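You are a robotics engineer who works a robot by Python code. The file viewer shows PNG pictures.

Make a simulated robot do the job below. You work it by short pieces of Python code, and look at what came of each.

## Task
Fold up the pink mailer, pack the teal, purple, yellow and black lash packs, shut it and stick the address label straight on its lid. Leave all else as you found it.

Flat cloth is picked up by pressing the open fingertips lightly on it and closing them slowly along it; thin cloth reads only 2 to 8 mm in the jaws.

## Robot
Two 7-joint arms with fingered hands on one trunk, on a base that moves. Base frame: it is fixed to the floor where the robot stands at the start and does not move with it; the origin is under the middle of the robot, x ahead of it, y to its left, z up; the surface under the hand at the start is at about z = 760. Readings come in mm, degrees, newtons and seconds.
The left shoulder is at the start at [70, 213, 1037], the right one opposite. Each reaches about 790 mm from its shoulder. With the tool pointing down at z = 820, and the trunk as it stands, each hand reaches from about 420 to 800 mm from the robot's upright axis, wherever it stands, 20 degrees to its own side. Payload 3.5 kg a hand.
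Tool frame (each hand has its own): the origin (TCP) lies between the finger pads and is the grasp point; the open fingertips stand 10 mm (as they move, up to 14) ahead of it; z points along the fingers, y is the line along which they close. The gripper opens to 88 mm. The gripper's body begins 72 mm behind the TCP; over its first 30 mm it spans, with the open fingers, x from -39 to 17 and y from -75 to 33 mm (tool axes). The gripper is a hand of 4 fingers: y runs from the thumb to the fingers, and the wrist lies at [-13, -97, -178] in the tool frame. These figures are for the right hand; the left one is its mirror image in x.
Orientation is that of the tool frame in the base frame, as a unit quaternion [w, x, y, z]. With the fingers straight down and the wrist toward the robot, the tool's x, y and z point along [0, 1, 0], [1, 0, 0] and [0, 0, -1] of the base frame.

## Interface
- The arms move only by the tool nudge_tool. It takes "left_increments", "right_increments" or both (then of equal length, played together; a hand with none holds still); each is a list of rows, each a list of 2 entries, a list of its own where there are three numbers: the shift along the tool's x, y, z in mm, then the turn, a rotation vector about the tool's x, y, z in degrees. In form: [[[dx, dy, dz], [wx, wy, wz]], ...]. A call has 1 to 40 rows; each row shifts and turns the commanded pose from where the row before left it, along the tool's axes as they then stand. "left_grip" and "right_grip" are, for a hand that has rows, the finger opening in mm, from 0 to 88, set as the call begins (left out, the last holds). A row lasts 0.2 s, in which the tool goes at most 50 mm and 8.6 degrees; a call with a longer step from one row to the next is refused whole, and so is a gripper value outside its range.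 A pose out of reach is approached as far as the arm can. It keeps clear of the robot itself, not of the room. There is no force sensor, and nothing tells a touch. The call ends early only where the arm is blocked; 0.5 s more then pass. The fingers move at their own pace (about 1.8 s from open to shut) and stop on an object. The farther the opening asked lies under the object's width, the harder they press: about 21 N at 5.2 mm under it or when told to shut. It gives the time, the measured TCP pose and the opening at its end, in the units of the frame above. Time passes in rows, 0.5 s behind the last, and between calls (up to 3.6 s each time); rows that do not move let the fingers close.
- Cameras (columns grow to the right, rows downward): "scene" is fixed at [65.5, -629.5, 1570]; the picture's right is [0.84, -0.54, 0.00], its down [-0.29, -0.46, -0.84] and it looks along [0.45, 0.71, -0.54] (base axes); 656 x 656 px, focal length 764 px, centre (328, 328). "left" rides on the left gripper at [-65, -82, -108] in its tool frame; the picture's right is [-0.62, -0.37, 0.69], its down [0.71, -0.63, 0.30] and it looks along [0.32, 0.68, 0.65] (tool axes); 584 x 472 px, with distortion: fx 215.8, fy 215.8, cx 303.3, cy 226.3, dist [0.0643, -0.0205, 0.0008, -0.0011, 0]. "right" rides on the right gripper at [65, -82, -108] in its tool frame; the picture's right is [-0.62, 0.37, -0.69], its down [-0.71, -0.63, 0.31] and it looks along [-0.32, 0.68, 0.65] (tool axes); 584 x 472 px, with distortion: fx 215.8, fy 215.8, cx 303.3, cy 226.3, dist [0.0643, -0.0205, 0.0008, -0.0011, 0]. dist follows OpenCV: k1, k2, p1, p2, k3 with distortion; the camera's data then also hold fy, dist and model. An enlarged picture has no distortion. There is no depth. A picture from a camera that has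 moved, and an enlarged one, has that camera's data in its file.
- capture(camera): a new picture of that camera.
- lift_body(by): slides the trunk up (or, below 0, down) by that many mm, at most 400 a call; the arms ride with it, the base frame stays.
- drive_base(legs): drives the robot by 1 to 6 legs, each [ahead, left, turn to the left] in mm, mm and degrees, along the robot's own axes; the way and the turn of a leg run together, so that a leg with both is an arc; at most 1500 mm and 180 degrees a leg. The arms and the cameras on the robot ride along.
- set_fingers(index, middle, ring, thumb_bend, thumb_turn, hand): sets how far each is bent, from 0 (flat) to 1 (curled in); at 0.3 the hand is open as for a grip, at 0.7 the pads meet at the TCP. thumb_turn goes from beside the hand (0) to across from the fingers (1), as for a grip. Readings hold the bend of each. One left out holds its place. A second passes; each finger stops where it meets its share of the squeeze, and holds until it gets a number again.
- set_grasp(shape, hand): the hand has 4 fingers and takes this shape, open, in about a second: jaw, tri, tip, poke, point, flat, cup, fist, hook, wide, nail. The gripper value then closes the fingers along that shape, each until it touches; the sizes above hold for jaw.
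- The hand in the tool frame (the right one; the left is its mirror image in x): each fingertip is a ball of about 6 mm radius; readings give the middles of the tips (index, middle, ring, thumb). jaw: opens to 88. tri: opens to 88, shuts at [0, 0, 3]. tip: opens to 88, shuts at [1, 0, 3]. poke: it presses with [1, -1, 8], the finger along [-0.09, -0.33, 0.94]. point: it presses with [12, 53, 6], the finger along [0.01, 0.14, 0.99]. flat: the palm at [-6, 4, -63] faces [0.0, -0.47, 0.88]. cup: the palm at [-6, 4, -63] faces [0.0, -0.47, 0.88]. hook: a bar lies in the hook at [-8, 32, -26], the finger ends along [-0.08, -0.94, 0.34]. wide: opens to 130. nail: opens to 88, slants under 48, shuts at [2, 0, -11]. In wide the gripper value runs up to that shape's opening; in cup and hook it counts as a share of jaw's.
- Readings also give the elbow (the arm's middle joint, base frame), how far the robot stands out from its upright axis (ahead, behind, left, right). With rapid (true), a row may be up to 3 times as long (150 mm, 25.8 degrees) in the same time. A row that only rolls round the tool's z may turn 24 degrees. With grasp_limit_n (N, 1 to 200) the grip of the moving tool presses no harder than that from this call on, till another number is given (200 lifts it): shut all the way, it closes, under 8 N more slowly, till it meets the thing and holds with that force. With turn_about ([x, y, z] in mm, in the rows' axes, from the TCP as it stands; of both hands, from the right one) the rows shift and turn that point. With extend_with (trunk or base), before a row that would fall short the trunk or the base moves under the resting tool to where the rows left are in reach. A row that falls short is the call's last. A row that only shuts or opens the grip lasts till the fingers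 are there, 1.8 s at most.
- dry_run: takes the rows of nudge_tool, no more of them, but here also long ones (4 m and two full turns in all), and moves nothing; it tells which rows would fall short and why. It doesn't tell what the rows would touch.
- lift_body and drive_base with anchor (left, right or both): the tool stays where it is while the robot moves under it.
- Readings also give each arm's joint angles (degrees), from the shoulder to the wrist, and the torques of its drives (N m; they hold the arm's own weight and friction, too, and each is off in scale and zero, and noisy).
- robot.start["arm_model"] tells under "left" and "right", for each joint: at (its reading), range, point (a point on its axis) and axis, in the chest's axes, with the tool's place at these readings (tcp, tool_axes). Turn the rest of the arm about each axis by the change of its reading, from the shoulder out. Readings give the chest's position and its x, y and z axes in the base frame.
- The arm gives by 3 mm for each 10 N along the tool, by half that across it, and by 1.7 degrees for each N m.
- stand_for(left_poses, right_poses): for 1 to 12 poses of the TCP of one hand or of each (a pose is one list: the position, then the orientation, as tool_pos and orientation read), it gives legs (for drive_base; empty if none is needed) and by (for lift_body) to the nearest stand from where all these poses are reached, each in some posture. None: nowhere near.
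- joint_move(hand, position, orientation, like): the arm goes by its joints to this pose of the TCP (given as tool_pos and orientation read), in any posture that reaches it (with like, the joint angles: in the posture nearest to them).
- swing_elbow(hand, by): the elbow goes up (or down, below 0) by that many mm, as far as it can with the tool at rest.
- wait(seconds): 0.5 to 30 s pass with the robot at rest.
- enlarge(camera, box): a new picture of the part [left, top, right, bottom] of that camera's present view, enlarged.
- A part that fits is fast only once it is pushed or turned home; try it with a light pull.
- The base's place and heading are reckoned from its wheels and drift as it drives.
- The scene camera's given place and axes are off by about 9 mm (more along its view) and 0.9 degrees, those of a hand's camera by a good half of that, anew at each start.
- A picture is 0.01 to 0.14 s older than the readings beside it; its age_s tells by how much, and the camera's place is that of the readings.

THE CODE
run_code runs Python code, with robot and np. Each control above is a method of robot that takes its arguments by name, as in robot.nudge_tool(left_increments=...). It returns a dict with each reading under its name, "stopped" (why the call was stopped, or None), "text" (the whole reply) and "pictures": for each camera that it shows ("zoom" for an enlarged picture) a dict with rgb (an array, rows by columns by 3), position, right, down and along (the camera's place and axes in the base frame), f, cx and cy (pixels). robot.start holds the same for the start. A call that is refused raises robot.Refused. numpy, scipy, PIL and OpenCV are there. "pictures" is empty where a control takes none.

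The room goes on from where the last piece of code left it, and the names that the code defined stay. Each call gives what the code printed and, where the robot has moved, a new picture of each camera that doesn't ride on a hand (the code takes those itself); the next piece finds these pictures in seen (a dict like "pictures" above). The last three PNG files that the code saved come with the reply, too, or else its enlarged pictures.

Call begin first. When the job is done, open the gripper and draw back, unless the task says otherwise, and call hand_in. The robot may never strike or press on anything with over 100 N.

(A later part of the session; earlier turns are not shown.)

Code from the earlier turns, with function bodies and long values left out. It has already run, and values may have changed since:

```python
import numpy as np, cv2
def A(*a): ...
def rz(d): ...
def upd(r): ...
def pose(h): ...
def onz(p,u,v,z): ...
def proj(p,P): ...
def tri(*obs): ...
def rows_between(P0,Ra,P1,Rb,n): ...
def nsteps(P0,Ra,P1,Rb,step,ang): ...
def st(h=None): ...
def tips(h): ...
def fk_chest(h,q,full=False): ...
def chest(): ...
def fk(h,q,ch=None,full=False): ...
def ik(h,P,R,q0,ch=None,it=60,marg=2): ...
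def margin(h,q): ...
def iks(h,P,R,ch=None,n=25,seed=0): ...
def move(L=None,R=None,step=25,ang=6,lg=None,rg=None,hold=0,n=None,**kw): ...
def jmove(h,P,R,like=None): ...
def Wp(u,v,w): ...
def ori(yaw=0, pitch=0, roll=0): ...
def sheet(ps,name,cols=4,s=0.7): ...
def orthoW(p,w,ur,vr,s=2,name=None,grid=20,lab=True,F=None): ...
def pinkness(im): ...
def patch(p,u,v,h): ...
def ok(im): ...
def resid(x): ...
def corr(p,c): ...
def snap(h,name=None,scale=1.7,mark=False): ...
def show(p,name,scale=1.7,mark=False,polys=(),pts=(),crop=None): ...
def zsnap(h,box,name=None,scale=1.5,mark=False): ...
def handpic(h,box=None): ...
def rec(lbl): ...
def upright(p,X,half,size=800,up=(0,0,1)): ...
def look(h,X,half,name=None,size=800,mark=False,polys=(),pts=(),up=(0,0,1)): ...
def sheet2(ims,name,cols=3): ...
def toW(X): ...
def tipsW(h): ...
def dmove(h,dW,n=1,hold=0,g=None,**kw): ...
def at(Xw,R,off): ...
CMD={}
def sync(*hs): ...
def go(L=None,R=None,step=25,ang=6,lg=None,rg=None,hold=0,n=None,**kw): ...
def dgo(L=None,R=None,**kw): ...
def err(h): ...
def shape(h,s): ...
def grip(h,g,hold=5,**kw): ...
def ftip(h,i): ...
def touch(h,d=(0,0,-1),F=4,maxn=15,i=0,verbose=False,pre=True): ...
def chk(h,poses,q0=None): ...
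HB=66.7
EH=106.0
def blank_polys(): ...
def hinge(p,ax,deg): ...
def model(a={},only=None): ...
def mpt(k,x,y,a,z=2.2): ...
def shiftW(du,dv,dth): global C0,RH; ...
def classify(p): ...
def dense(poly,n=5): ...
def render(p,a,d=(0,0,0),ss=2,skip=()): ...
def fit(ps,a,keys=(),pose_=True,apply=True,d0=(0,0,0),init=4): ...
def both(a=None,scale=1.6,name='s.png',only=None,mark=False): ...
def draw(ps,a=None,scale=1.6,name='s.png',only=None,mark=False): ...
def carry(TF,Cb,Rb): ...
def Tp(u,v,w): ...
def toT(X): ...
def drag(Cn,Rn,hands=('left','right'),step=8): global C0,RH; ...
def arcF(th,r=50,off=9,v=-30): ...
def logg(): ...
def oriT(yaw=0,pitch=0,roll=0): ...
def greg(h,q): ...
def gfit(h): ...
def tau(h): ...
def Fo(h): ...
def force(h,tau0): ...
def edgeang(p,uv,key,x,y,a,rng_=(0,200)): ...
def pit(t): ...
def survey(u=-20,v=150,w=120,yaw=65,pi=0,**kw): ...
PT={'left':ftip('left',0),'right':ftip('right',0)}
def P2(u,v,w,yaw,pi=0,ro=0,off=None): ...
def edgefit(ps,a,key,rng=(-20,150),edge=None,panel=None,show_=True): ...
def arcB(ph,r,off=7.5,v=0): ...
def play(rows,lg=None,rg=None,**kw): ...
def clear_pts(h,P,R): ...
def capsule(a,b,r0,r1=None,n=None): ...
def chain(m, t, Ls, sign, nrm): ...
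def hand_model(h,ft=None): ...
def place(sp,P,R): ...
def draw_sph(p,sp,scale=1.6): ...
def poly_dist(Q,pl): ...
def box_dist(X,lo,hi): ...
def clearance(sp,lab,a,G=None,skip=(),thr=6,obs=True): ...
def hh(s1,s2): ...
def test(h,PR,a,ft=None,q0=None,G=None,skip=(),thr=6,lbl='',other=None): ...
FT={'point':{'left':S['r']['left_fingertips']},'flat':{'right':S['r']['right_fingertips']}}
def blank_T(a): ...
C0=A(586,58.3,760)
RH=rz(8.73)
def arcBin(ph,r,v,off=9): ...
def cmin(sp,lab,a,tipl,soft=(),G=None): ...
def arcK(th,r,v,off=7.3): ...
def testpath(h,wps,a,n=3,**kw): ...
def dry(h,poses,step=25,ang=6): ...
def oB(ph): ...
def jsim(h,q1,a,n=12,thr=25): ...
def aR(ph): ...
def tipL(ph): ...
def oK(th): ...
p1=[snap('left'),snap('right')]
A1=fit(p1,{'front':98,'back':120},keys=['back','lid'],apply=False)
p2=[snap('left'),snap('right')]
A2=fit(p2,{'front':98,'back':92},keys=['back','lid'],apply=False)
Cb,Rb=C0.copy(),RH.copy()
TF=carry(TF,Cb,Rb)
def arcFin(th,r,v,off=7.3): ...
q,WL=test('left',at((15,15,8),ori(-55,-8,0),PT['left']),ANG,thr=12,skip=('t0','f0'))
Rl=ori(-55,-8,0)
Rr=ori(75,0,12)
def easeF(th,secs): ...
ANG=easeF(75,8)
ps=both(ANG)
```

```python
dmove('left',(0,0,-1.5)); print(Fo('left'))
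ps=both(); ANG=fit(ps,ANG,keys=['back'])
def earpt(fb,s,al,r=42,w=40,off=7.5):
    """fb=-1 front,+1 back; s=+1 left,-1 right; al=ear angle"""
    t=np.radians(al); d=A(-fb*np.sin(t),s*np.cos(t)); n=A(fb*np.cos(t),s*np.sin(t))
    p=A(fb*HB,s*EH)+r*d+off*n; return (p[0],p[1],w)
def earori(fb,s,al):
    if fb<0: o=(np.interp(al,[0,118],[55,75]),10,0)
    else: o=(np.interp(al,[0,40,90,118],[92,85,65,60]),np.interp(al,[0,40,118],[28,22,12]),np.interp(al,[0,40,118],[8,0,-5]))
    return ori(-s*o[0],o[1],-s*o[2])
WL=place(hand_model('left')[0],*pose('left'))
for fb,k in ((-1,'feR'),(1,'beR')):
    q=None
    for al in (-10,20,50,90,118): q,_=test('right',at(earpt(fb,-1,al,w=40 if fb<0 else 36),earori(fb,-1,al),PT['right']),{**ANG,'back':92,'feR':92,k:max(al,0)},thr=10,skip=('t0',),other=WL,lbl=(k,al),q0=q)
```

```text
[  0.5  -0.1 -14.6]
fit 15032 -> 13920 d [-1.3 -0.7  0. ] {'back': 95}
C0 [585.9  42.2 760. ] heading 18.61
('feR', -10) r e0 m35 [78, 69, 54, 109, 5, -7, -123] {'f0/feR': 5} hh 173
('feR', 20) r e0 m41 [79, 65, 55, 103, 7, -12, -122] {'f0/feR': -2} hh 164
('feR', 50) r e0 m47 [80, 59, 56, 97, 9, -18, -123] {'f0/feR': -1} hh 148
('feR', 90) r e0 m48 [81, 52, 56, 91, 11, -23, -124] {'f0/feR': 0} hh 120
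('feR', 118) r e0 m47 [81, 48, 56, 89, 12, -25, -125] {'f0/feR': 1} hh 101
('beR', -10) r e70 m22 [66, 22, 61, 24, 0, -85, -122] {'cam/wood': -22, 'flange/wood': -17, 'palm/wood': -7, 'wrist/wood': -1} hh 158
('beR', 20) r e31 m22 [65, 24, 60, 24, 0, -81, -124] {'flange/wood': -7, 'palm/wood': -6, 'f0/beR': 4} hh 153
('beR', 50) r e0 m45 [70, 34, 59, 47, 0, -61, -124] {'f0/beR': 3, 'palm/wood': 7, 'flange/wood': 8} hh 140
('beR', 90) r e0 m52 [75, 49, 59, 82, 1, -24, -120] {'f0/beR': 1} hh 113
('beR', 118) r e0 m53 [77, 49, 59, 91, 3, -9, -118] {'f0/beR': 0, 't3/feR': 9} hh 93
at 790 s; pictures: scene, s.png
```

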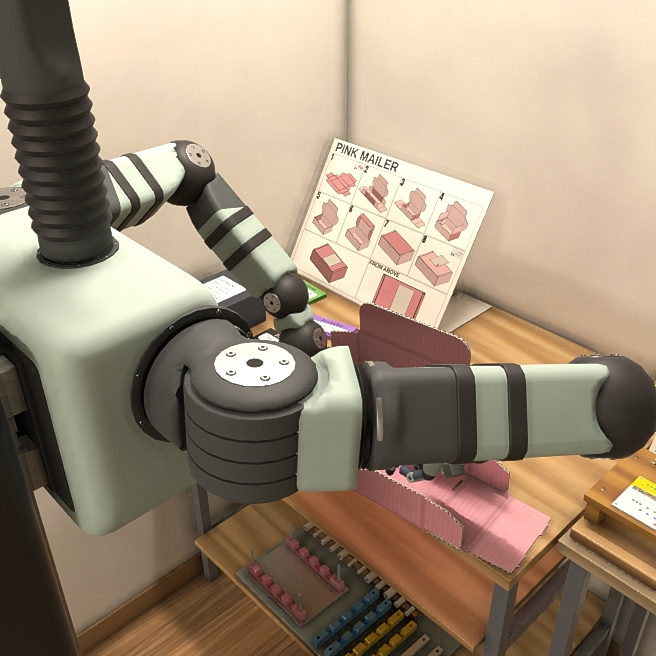

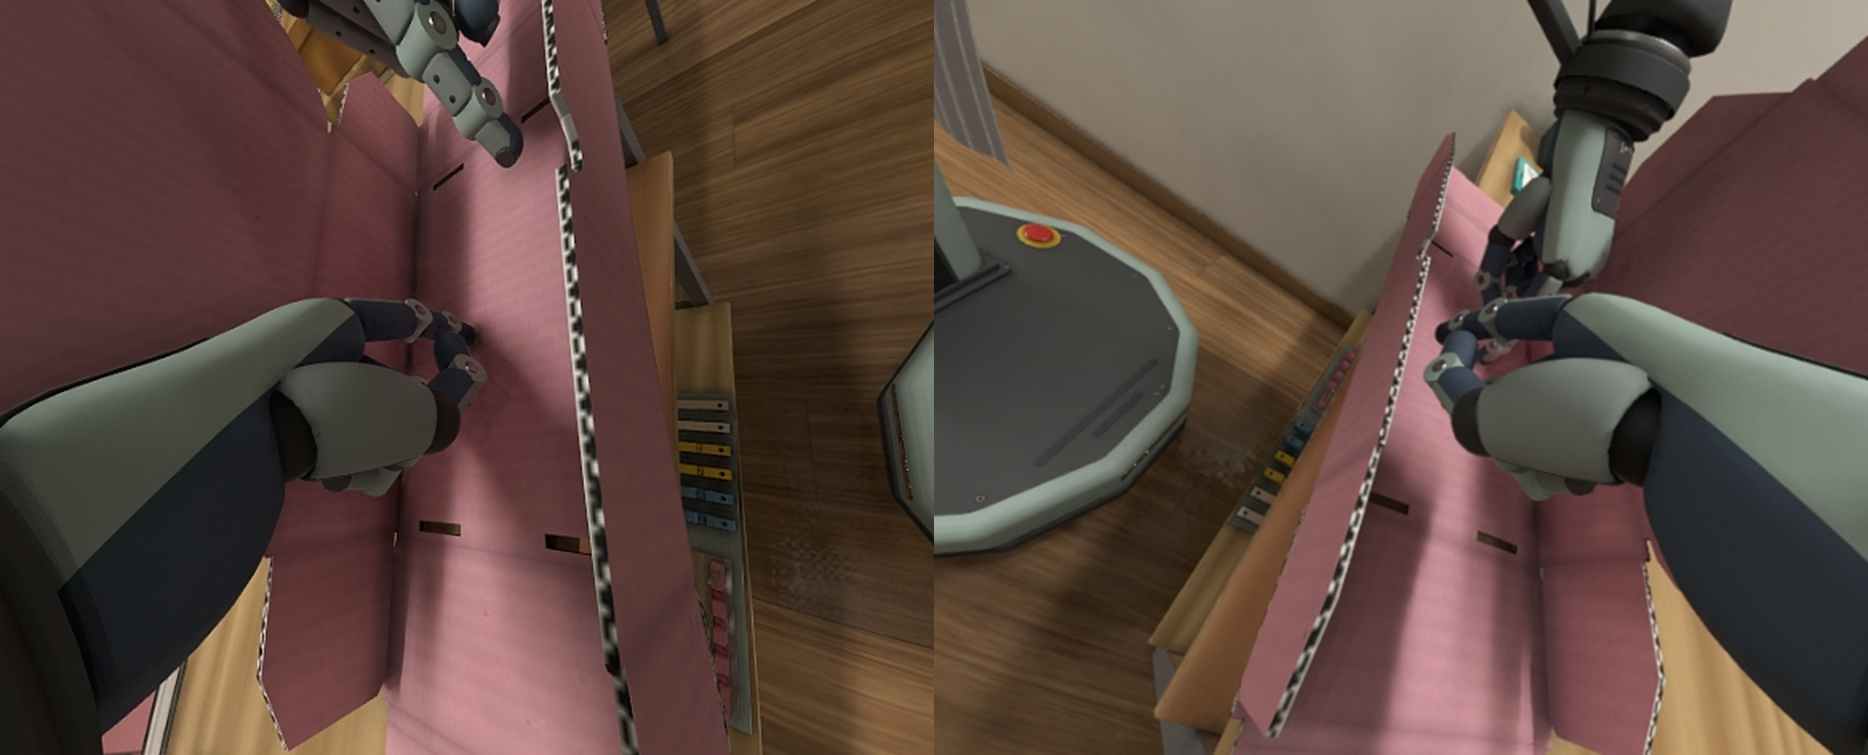

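```python
def earori(fb,s,al):
    if fb<0: o=(np.interp(al,[0,118],[55,75]),10,0)
    else: o=(np.interp(al,[0,40,90,118],[40,45,55,60]),np.interp(al,[0,40,118],[-3,0,10]),0)
    return ori(-s*o[0],o[1],-s*o[2])
def earpose(fb,s,al):
    h='left' if s>0 else 'right'
    r=42 if fb<0 else np.interp(al,[10,50],[52,44]); w=41 if fb<0 else np.interp(al,[10,50],[36,40])
    return at(earpt(fb,s,al,r=r,w=w,off=8),earori(fb,s,al),PT[h])
q=None
for al in (-10,0,20,50,90,118): q,_=test('right',earpose(1,-1,al),{**ANG,'back':93,'feR':92,'beR':max(al,0)},thr=12,skip=('t0',),other=WL,lbl=al,q0=q)
```

```text
-10 r e0 m61 [84, 43, 61, 83, 23, -4, -96] {'t3/beR': 6} hh 169
0 r e0 m59 [84, 45, 61, 85, 22, -3, -97] {'f0/beR': 5, 't3/beR': 10} hh 167
20 r e0 m55 [84, 48, 60, 89, 20, -3, -100] {'f0/beR': 4, 't3/beR': 11} hh 160
50 r e0 m51 [83, 50, 59, 93, 17, -3, -104] {'f0/beR': 2} hh 142
90 r e0 m52 [81, 50, 59, 92, 12, -9, -111] {'f0/beR': 0} hh 114
118 r e0 m55 [79, 47, 59, 89, 8, -14, -114] {'f0/beR': 0, 't3/feR': 12} hh 93
at 790 s; pictures: none, as the robot has not moved
```

```python
def up(PR,dz): return (PR[0]+A(0,0,dz),PR[1])
def fold_ear(fb,s,top=116,secs=22):
    h='left' if s>0 else 'right'; o='right' if s>0 else 'left'; K='L' if s>0 else 'R'
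    G=lambda p,**k: go(**{K:p},**k)
    G([up(earpose(fb,s,-14),50),earpose(fb,s,-14)],step=20)
    for a0,a1 in ((-12,40),(40,80),(80,top)):
        G([earpose(fb,s,t) for t in np.linspace(a0,a1,9)[1:]],step=5); upd(robot.wait(seconds=2)); print(a1,tipsW(h)[0],Fo(h),Fo(o))
    p1=snap(o); upd(robot.wait(seconds=secs))
    G([earpose(fb,s,t) for t in np.linspace(top,72,8)[1:]],step=5); G(up(earpose(fb,s,72),55),hold=1)
    return p1
dgo(R=(0,0,50))
p1=fold_ear(-1,-1)
ps=both(); ANG=edgefit(ps,ANG,'feR',(50,130)); A1=edgefit([p1],ANG,'feR',(80,140))
sheet2([show(p1,None,1.3,polys=model(A1))]+[show(p,None,1.3,polys=model(ANG)) for p in ps],'s.png',2)
```

```text
40 [ -47.8 -140.2   44. ] [ 3.9  2.8 -1.1] [ -3.2   0.9 -12.6]
80 [ -26.3 -118.3   42.5] [ 2.3  0.1 -4.7] [ -5.    2.3 -10.6]
116 [-24.  -82.9  54.1] [ 1.6 -1.  -1.8] [ -0.8  -2.6 -13.5]
feR 129.5 each [129.5 128.5] [2.6 2.9]
feR 110.5 each [110.5] [3.5]
at 833 s; pictures: scene, s.png
```

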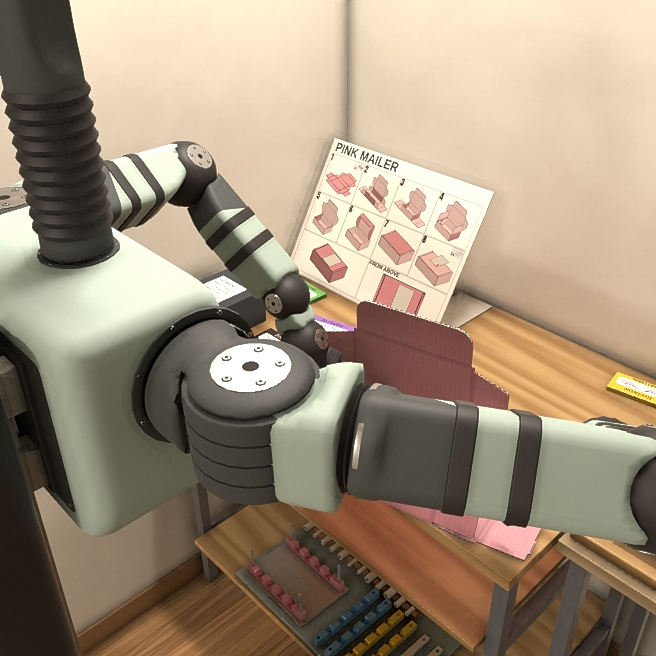

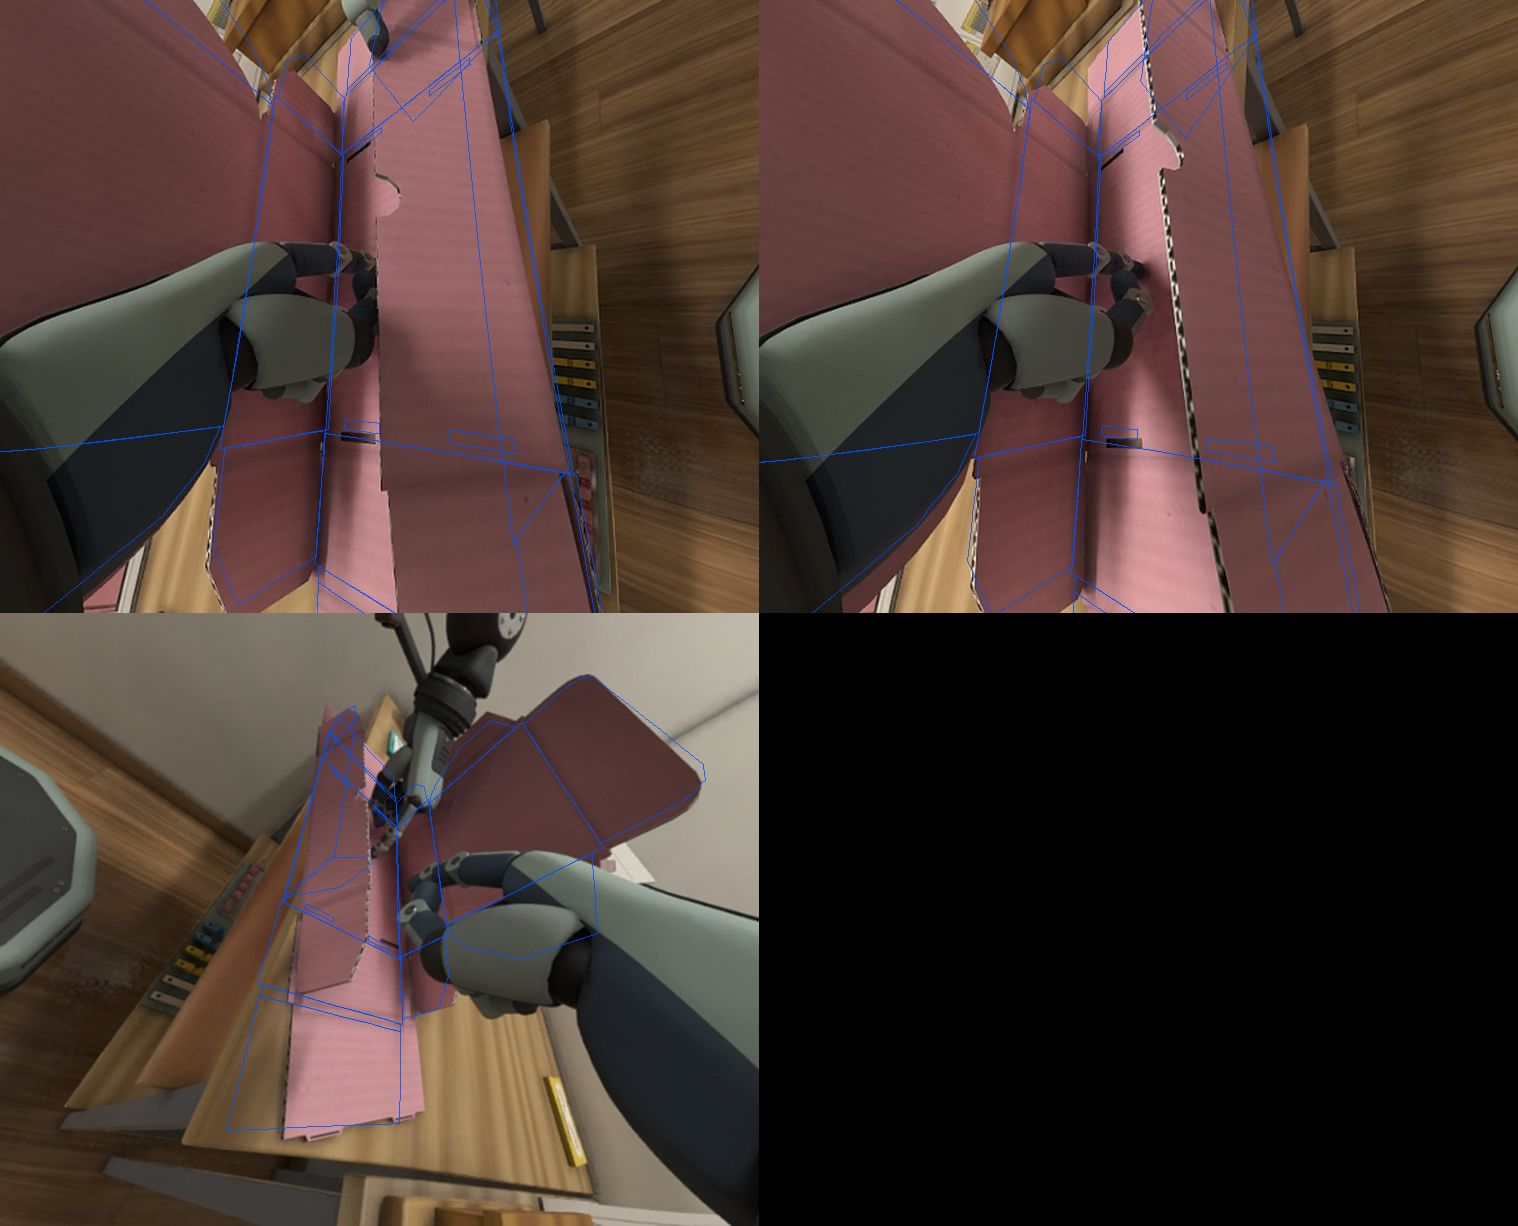

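```python
dgo(L=(0,0,25),step=8); dgo(L=(-5,20,70))
survey(u=-40,v=165,w=130,yaw=60)
ps=both(); ANG=fit(ps,{'front':113,'back':95},keys=['back'],d0=(3,3,5)); ANG=edgefit(ps,ANG,'front',(60,140)); ANG=edgefit(ps,ANG,'feR',(-20,40)); draw(ps,ANG); print(toT(C0))
```

```text
fit 15967 -> 13896 d [5.3 1.2 5.9] {'back': 94}
C0 [590.6  45.  760. ] heading 24.46
front 106.0 each [105.5 106.5] [10.7  7.4]
feR 2.5 each [9. 2.] [7.6 6.8]
[-100.4   -5.8    0. ]
at 837 s; pictures: scene, s.png
```

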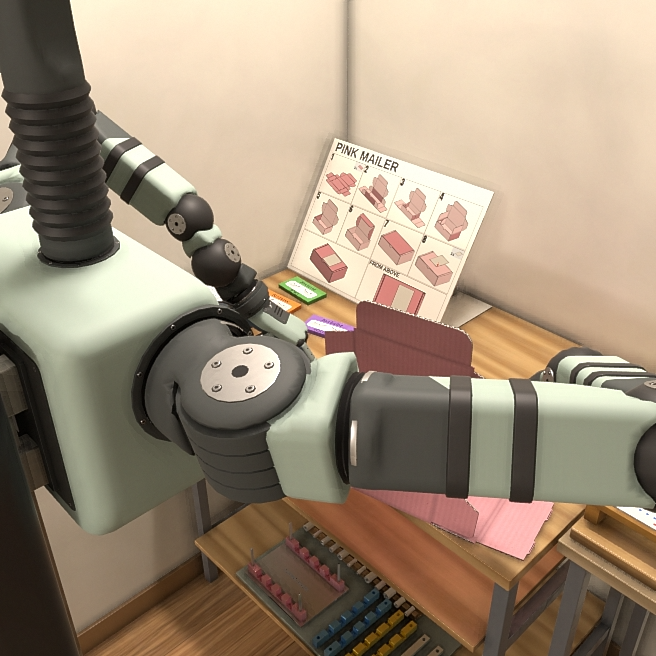

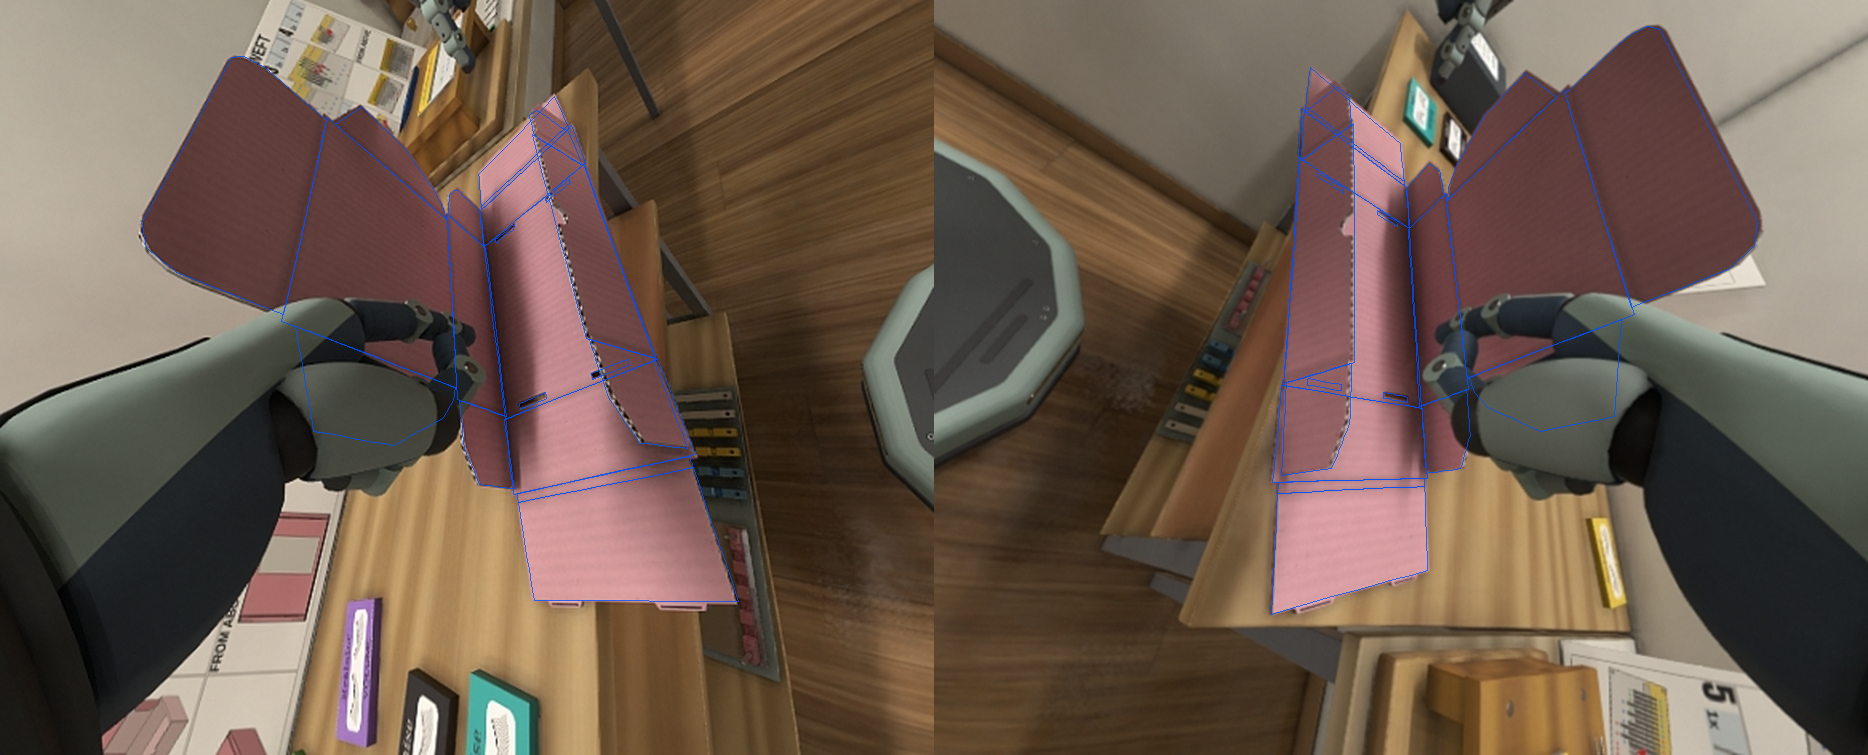

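```python
ANG={'front':106,'back':94}
Rl=ori(-60,-8,0); Rr=ori(70,0,15)
go(L=[at((10,25,90),Rl,PT['left']),at((15,10,14),Rl,PT['left'])],hold=1); tl=touch('left',F=12,maxn=20)
go(R=[at((-25,-45,100),Rr,PT['right']),at(arcFin(122,50,-35),Rr,PT['right'])])
def easeF(th,secs,st_=110):
    go(R=[at(arcFin(t,50,-35),Rr,PT['right']) for t in np.arange(st_,th-1,-4)],step=6); print(Fo('right'))
    a=edgefit([snap('left')],ANG,'front',(50,130))
    upd(robot.wait(seconds=secs))
    go(R=[at(arcFin(t,50,-35),Rr,PT['right']) for t in np.arange(th+5,116,5)],step=6,hold=2)
    return edgefit([snap('left'),snap('right')],ANG,'front',(50,130))
ANG=easeF(70,10)
ps=both(ANG)
```

```text
touch left tip [12.3  9.9  6.2] F [  1.   -0.7 -12.1] err [-2.5  0.3  4.9]
[-2.   1.2 -2.1]
front 76.5 each [76.5] [12.7]
front 83.5 each [84.5 82.5] [15.1 18.3]
at 864 s; pictures: scene, s.png
```

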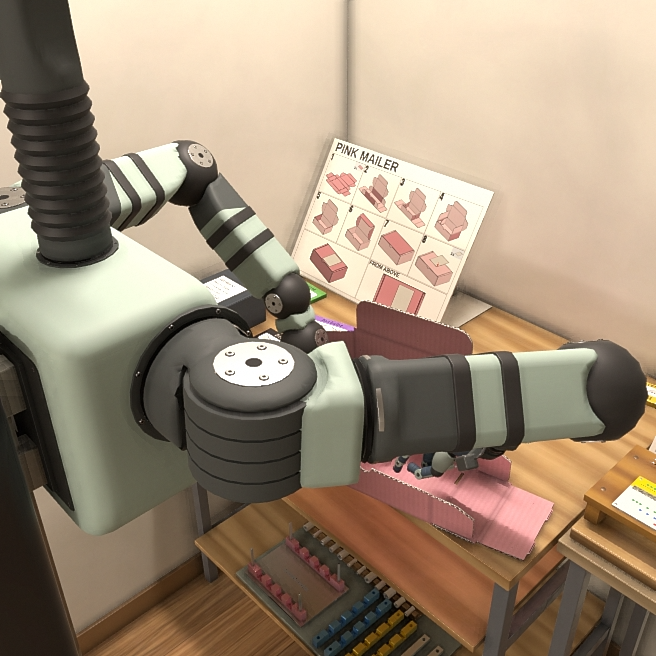

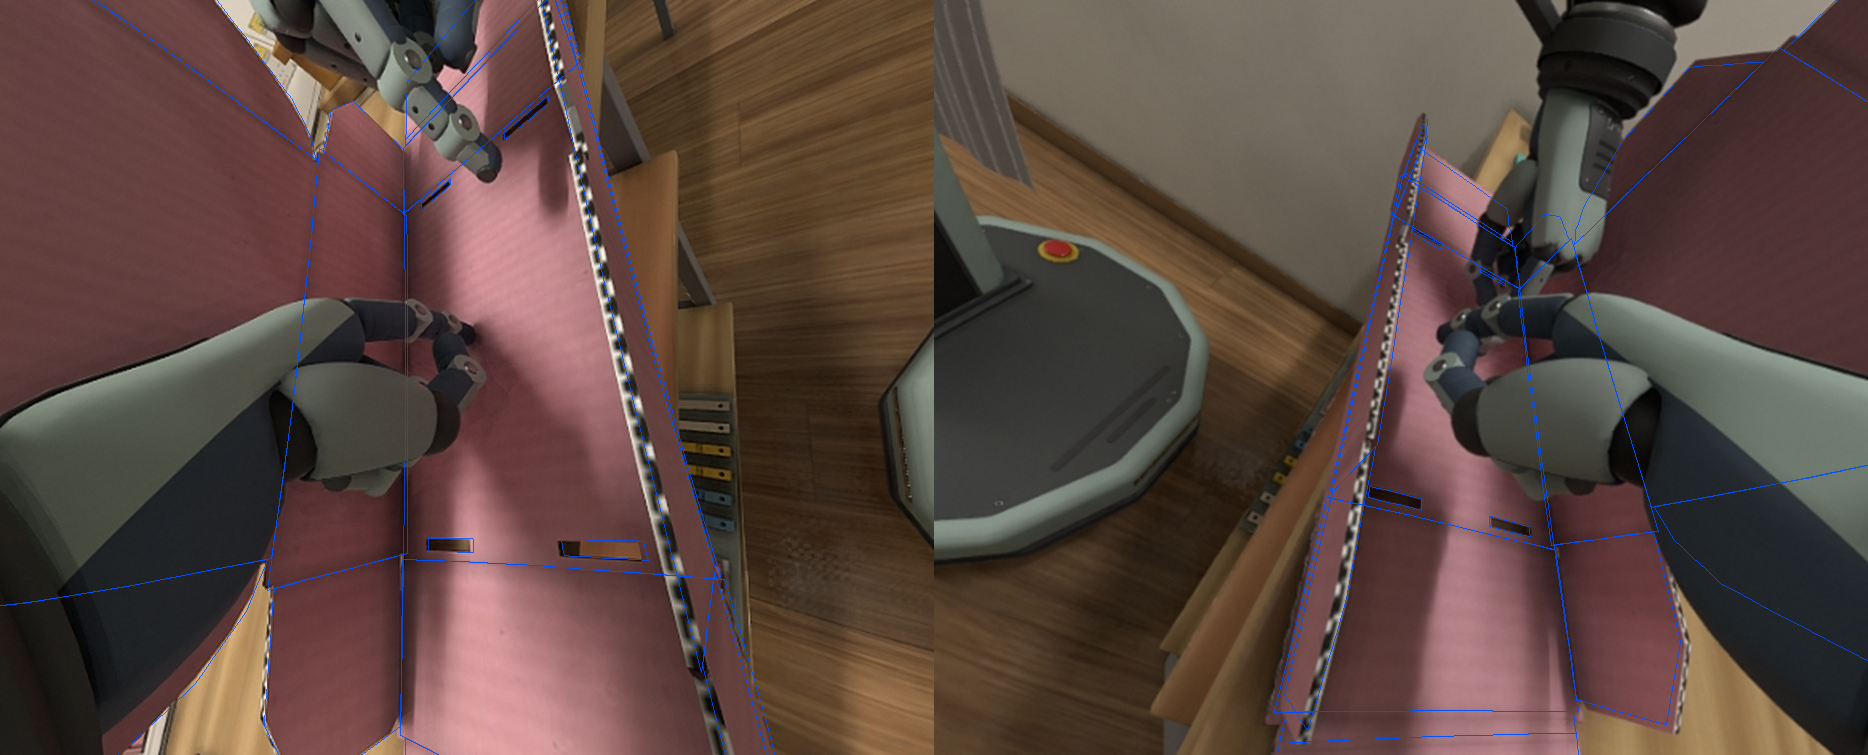

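```python
dgo(L=(0,0,25),step=8); dgo(L=(-5,10,60))
Rr=ori(55,-5,0); Rl=ori(-35,12,0)
wr=[at((-5,-70,60),Rr,PT['right']),at((0,-70,14),Rr,PT['right'])]
wl=[at((-60,90,100),ori(-55,5,0),PT['left']),at((-95,88,70),Rl,PT['left']),at((-85,88,14),Rl,PT['left']),at((-76,88,14),Rl,PT['left'])]
testpath('right',wr,ANG,n=1,thr=8); testpath('left',wl,ANG,n=1,thr=8)
go(L=wl[:1]); go(R=wr,hold=1); tr=touch('right',F=3,maxn=20)
go(L=wl[1:],step=15)
piv=tips('right')[0]*[1,1,0]+[0,0,760]; dth=10.7-np.degrees(np.arctan2(RH[1,0],RH[0,0]))
Rn=RH@rz(dth); drag(piv+Rn@RH.T@(C0-piv),Rn,hands=('left',),step=5); print(Fo('left'))
dgo(L=(-12,0,0)); dgo(L=(0,0,80),R=(0,0,80))
survey(u=-35,v=160,w=125,yaw=60)
ps=both(); ANG=fit(ps,ANG,keys=['back']); ANG=edgefit(ps,ANG,'front',(60,140)); draw(ps,ANG); print(toT(C0))
```

```text
1.0 r e0 m45 [92, 40, 55, 99, 26, -3, -102] {} 
2.0 r e0 m53 [85, 37, 54, 91, 21, -4, -105] {'t0/base': 7} 
1.0 l e0 m8 [95, 50, 40, 136, 2, 43, -88] {} 
2.0 l e3 m2 [36, 41, 62, 135, -82, 56, -170] {} 
3.0 l e0 m17 [39, 41, 57, 123, -67, 53, -148] {} 
4.0 l e0 m21 [41, 41, 57, 122, -63, 53, -144] {'t0/front': -1, 'f0/front': 0, 'f0/feL': 8} 
touch right tip [  2.4 -64.8   7.2] F [-0.2  1.2 -4.9] err [0.7 1.3 2.2]
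[ 0.6 -0.8 -0.4]
fit 20266 -> 16359 d [ 1.5 -0.5  1.7] {'back': 93}
C0 [606.7  49.9 760. ] heading 12.39
front 88.0 each [88. 88.] [15.  14.1]
[-83.7  -3.9   0. ]
at 885 s; pictures: scene, s.png
```

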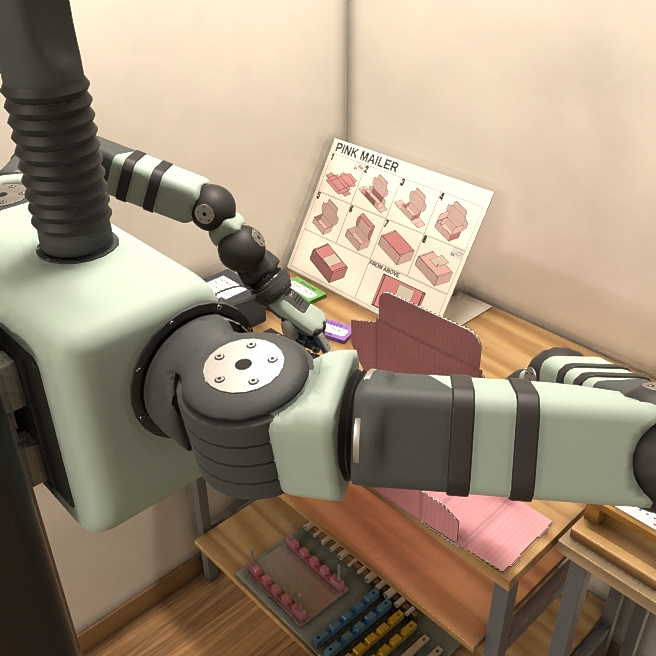

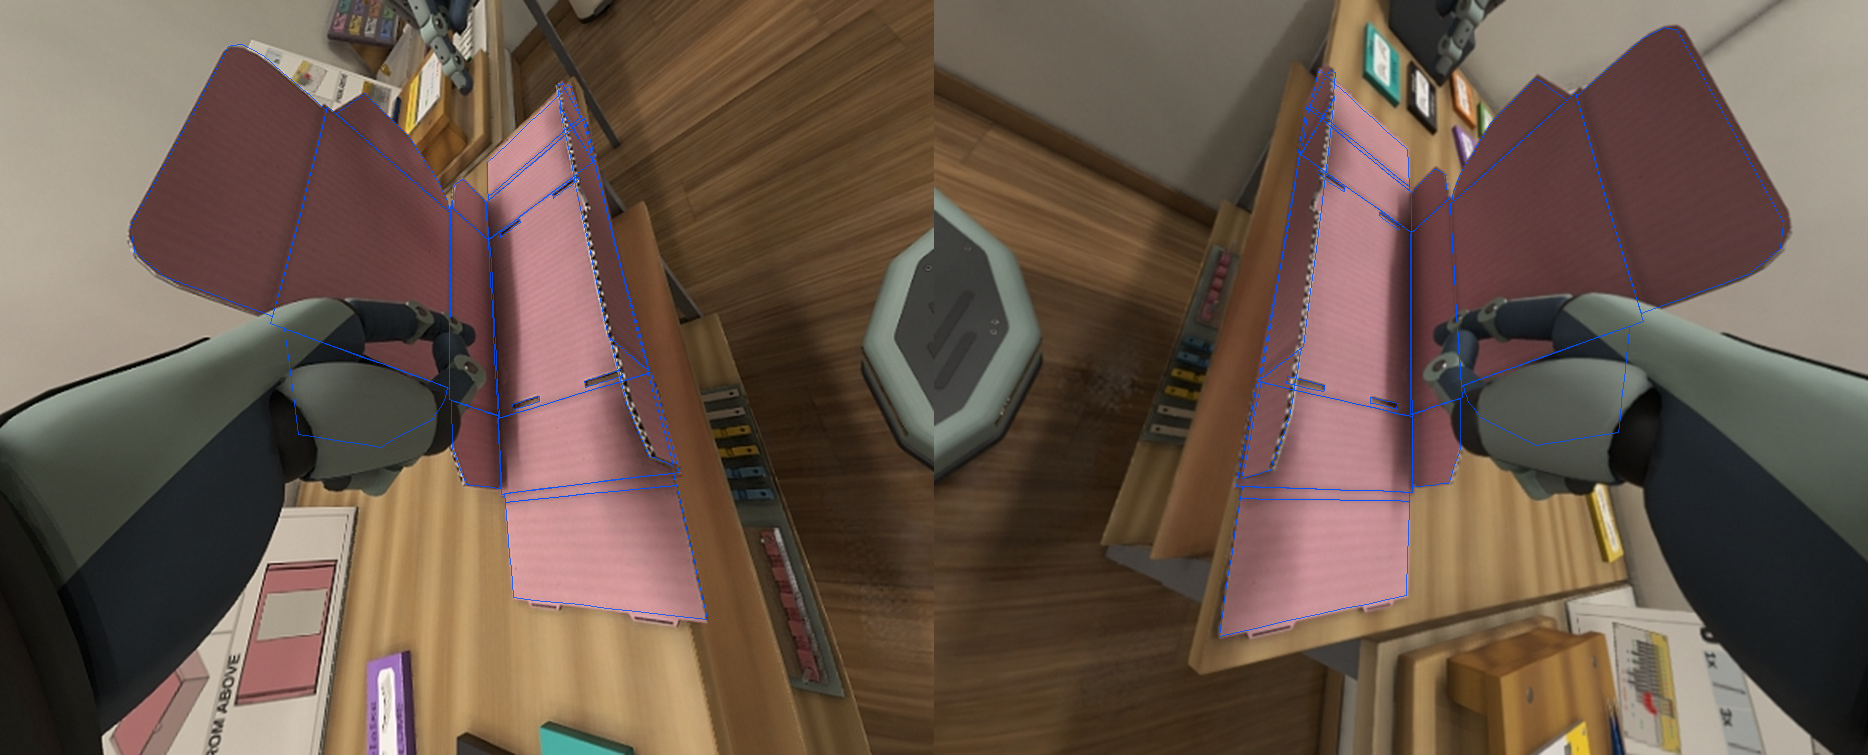

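```python
def earpose(fb,s,al):
    h='left' if s>0 else 'right'
    if fb<0: o=(np.interp(al,[0,118],[35,92]),12,0); r,w=52,13
    else: o=(np.interp(al,[0,40,90,118],[50,55,70,70]),np.interp(al,[0,40,118],[-5,0,12]),np.interp(al,[0,40,90],[12,10,0])); r,w=53,14
    return at(earpt(fb,s,al,r=r,w=w,off=7.5),ori(-s*o[0],o[1],-s*o[2]),PT[h])
for u_ in (-46,-50):
    q,WL=test('left',(Wp(u_,-5,11),ori(-90,-1,0)),{'front':90,'back':93},ft=FT['jaw']['left'],thr=8,skip=('t0','t1','t2','t3'),lbl=u_)
q=None
for al in (-10,0,30,60,90,118): q,_=test('right',earpose(-1,-1,al),{**ANG,'feR':max(al,0)},thr=6,skip=('t0',),other=WL,lbl=al,q0=q)
for u_ in (24,28):
    q,WL=test('left',(Wp(u_,-5,11),ori(-90,-1,0)),{'front':90,'back':91,'feR':92},ft=FT['jaw']['left'],thr=8,skip=('t0','t1','t2','t3'),lbl=u_)
q=None
for al in (-10,0,30,60,90,118): q,_=test('right',earpose(1,-1,al),{**ANG,'back':91,'feR':92,'beR':max(al,0)},thr=6,skip=('t0',),other=WL,lbl=al,q0=q)
```

```text
-46 l e0 m42 [77, 19, 64, 84, 26, -6, -115] {'f0/front': 6, 'thenar/front': 7} 
-50 l e0 m43 [77, 20, 64, 85, 26, -5, -115] {'f0/front': 2, 'thenar/front': 3, 'f3/front': 6} 
-10 r e0 m28 [65, 66, 49, 116, -23, 20, -117] {} hh 88
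0 r e0 m30 [66, 66, 50, 114, -21, 19, -115] {'f0/feR': -1} hh 87
30 r e0 m41 [73, 62, 50, 103, -10, 1, -115] {'f0/feR': 0} hh 79
60 r e0 m53 [76, 54, 51, 91, -3, -16, -117] {'f0/feR': 0} hh 64
90 r e0 m51 [78, 43, 50, 78, 0, -30, -121] {'f0/feR': 1} hh 43
118 r e0 m47 [78, 34, 48, 68, 3, -42, -125] {'f0/feR': 1} hh 18
24 l e0 m34 [77, 11, 63, 62, 27, -21, -118] {'wrist/lid': -17, 'wrist/tuck': -17, 'wrist/dustL': -15, 'flange/lid': -6, 'palm/lid': 2, 'flange/tuck': 2, 'flange/dustL': 3, 'f2/lid': 6, 'f2/back': 7} 
28 l e0 m34 [77, 11, 63, 60, 27, -22, -118] {'wrist/lid': -21, 'wrist/tuck': -21, 'wrist/dustL': -19, 'flange/lid': -10, 'palm/lid': -2, 'flange/tuck': 0, 'flange/dustL': 0, 'f2/lid': 2, 'f2/back': 3, 'palm/back': 8} 
-10 r e0 m58 [80, 35, 58, 60, 22, -28, -95] {'t3/beR': 1} hh 91
0 r e0 m60 [80, 37, 58, 64, 22, -27, -95] {'t3/beR': 2, 'f0/beR': 5} hh 90
30 r e0 m65 [80, 42, 58, 72, 18, -23, -100] {'f0/beR': 4} hh 80
60 r e0 m64 [79, 45, 57, 78, 13, -21, -108] {'f0/beR': 1} hh 63
90 r e0 m55 [78, 44, 56, 80, 7, -21, -117] {'f0/beR': 0} hh 42
118 r e0 m56 [74, 42, 58, 79, 3, -21, -116] {'f0/beR': 0, 't3/feR': 6} hh 19
at 885 s; pictures: none, as the robot has not moved
```

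```python
shape('left','jaw')
go(L=[(Wp(-40,20,110),ori(-85,-1,0)),(Wp(-42,0,40),ori(-90,-1,0)),(Wp(-50,0,17),ori(-90,-1,0))],hold=1,lg=80); tl=touch('left',F=17,i=1,maxn=20); print(tipsW('left'))
go(R=[up(earpose(-1,-1,-14),75),earpose(-1,-1,-14)],step=20)
go(R=[earpose(-1,-1,t) for t in np.arange(-10,46,5)],step=5,hold=3); print(tipsW('right')[0],Fo('right'),Fo('left'))
ps=both({**ANG,'feR':45})
```

```text
touch left tip [-41.2 -45.7   9.8] F [  1.6  -0.1 -18.2] err [-0.5 -0.5  8.7]
[[-55.7 -45.8   8.3]
 [-41.2 -45.7   9.8]
 [-28.3 -47.3  11.1]
 [-51.   46.4   8.2]]
[ -33.3 -143.6   15.9] [ 0.8  1.6 -1.4] [  2.2  -3.2 -20.8]
at 904 s; pictures: scene, s.png
```

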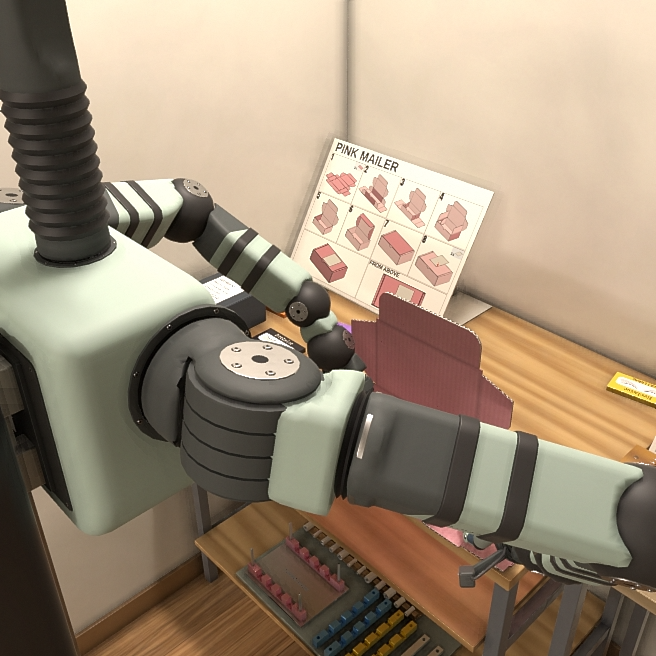

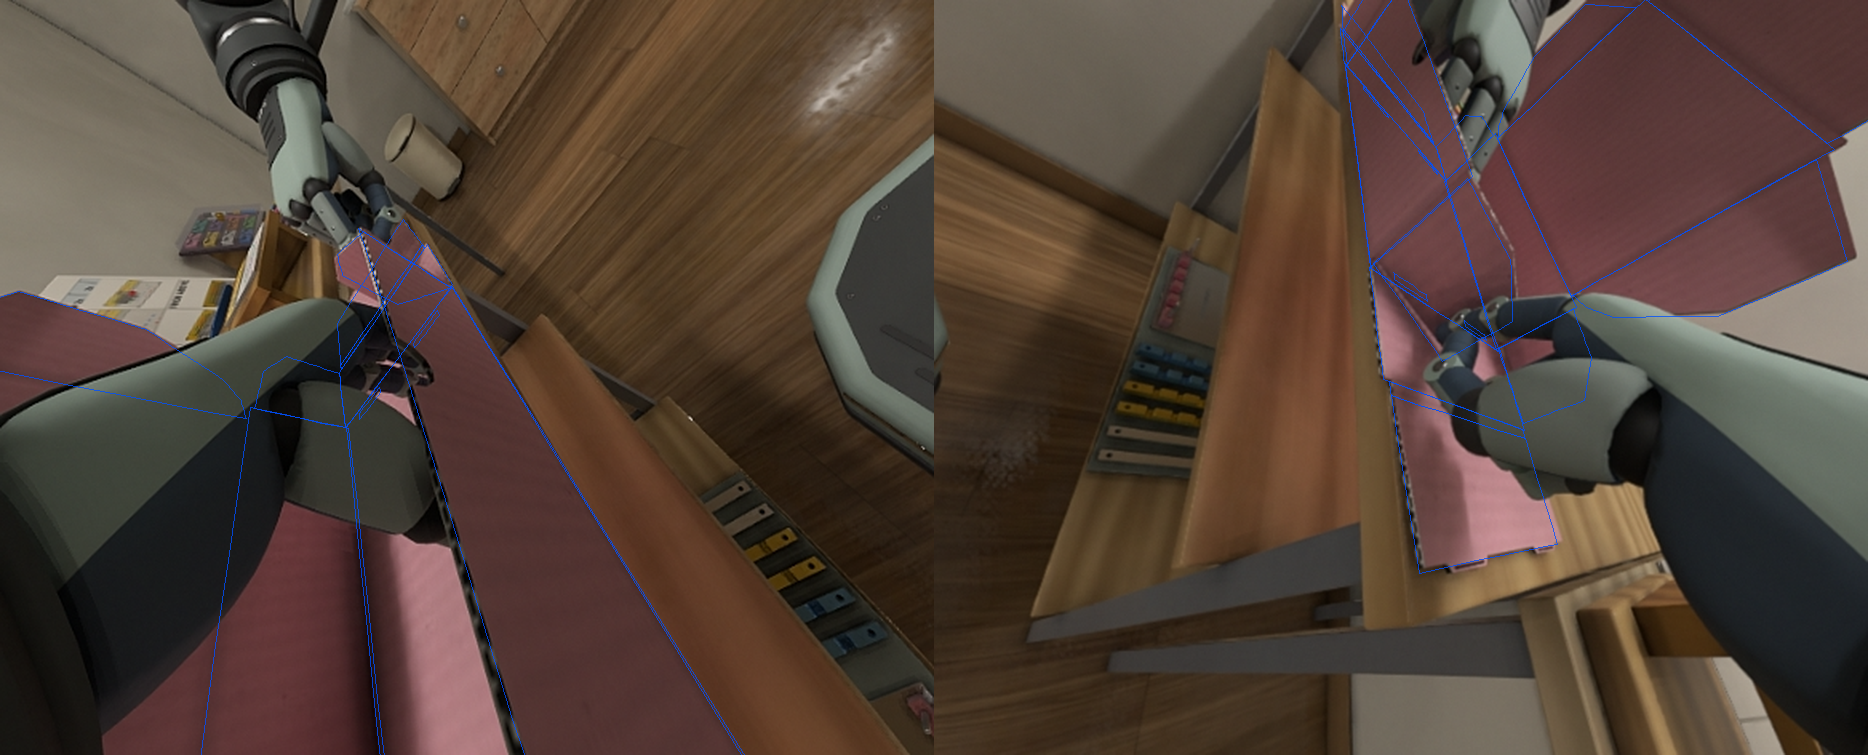

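```python
def ear_go(fb,s,a0,a1,**k):
    go(**{'L' if s>0 else 'R':[earpose(fb,s,t) for t in np.linspace(a0,a1,int(abs(a1-a0)/5)+2)[1:]]},step=5,**k)
ear_go(-1,-1,45,90); print(Fo('right')); ear_go(-1,-1,90,118); print(tipsW('right')[0],Fo('right'),Fo('left'))
p1=snap('right'); A1=edgefit([p1],ANG,'feR',(80,140)); upd(robot.wait(seconds=25))
ear_go(-1,-1,118,70); go(R=up(earpose(-1,-1,70),80),hold=1)
ps=both(); ANG=edgefit(ps[1:],ANG,'feR',(50,130))
sheet2([show(p1,None,1.5,polys=model(A1)),show(ps[1],None,1.5,polys=model(ANG))],'s.png',2)
```

```text
[-0.4  0.4 -0.2]
[-19.3 -83.7  16. ] [-0.7  1.4 -0.7] [  2.3  -2.7 -20.8]
feR 138.5 each [138.5] [6.9]
feR 107.0 each [107.] [7.7]
at 939 s; pictures: scene, s.png
```

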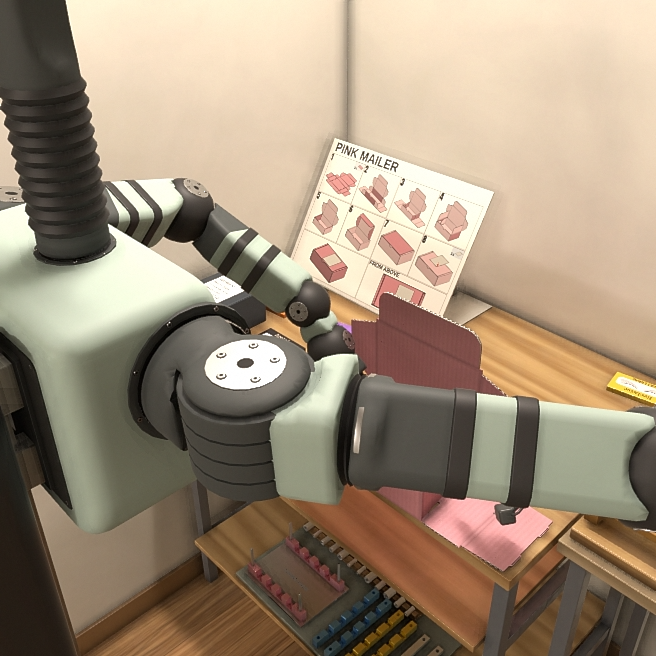

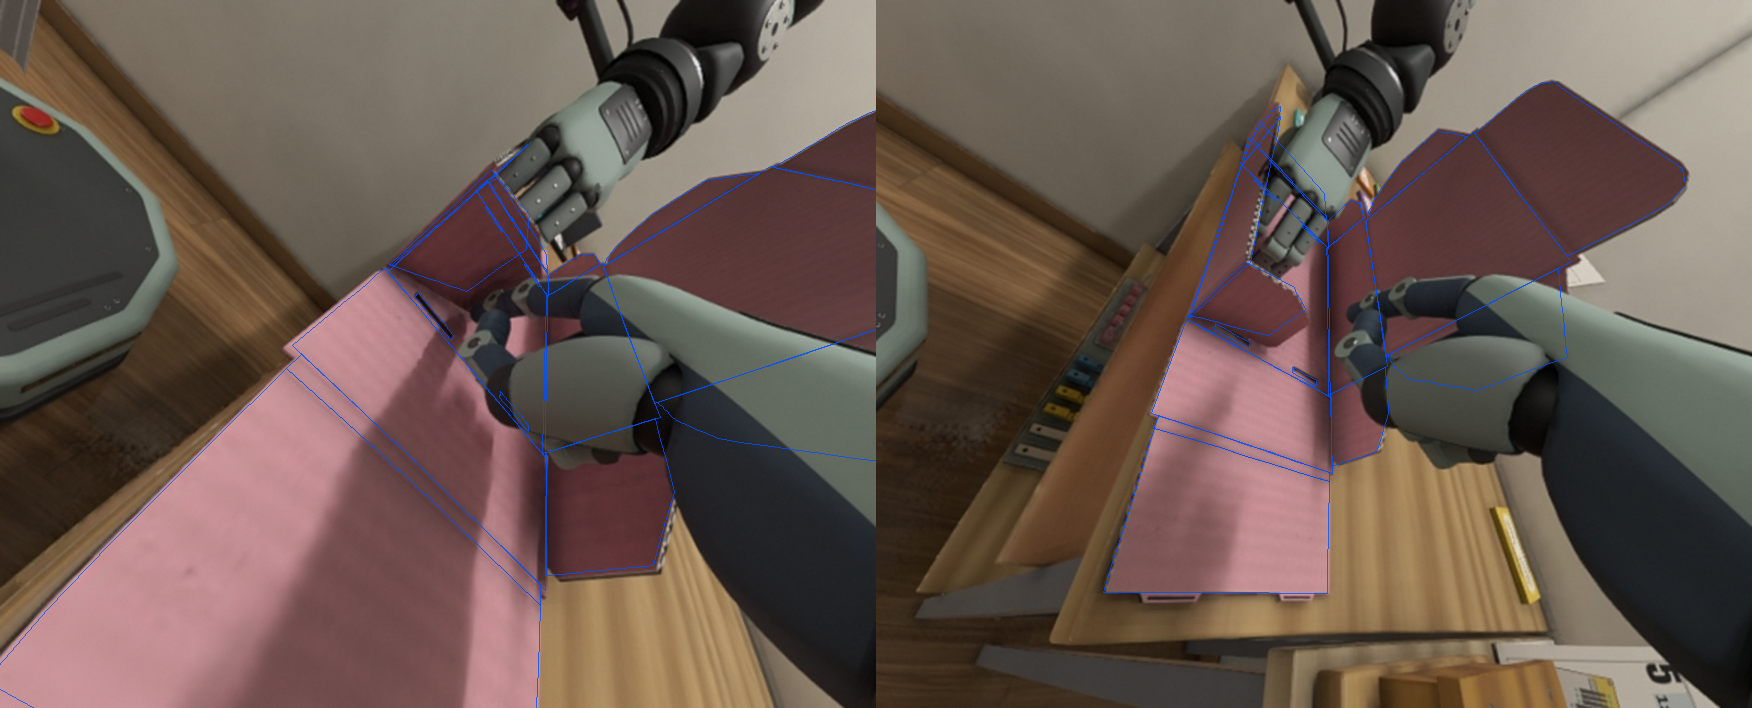

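```python
X=toW(onz(ps[1],249.3,231.3,764)); print(X,np.degrees(np.arctan2(X[0]+HB,-(X[1]+EH))))
ANG['feR']=98
dgo(L=(0,0,14),step=5); go(L=(Wp(8,0,18),ori(-90,-1,0)),step=10,hold=1,lg=80); tl=touch('left',F=15,i=1,maxn=20)
go(R=[(CMD['right'][0]+RH@A(0,-60,0),None),up(earpose(1,-1,-14),50)[0:1]+(earpose(1,-1,-14)[1],)] if False else [at((40,-200,90),earpose(1,-1,-14)[1],PT['right']),at((85,-185,40),earpose(1,-1,-14)[1],PT['right'])],step=20)
ps=both(ANG); test('right',earpose(1,-1,-14),ANG,thr=10); print(tipsW('right'))
```

```text
[ -20.9 -104.7    4. ] 91.62144634699457
touch left tip [ 15.7 -43.2   8. ] F [  3.9  -1.1 -15.4] err [-1.3  1.4  7.2]
 r e0 m56 [83, 33, 50, 61, 15, -30, -89] {'t3/beR': 1, 'f3/beR': 8, 't0/table': 9} 
[[  89.5 -182.4   40.5]
 [  75.8 -243.5   88.8]
 [  84.9 -253.1   90.4]
 [  74.1 -202.5   66.1]]
at 951 s; pictures: scene, s.png
```

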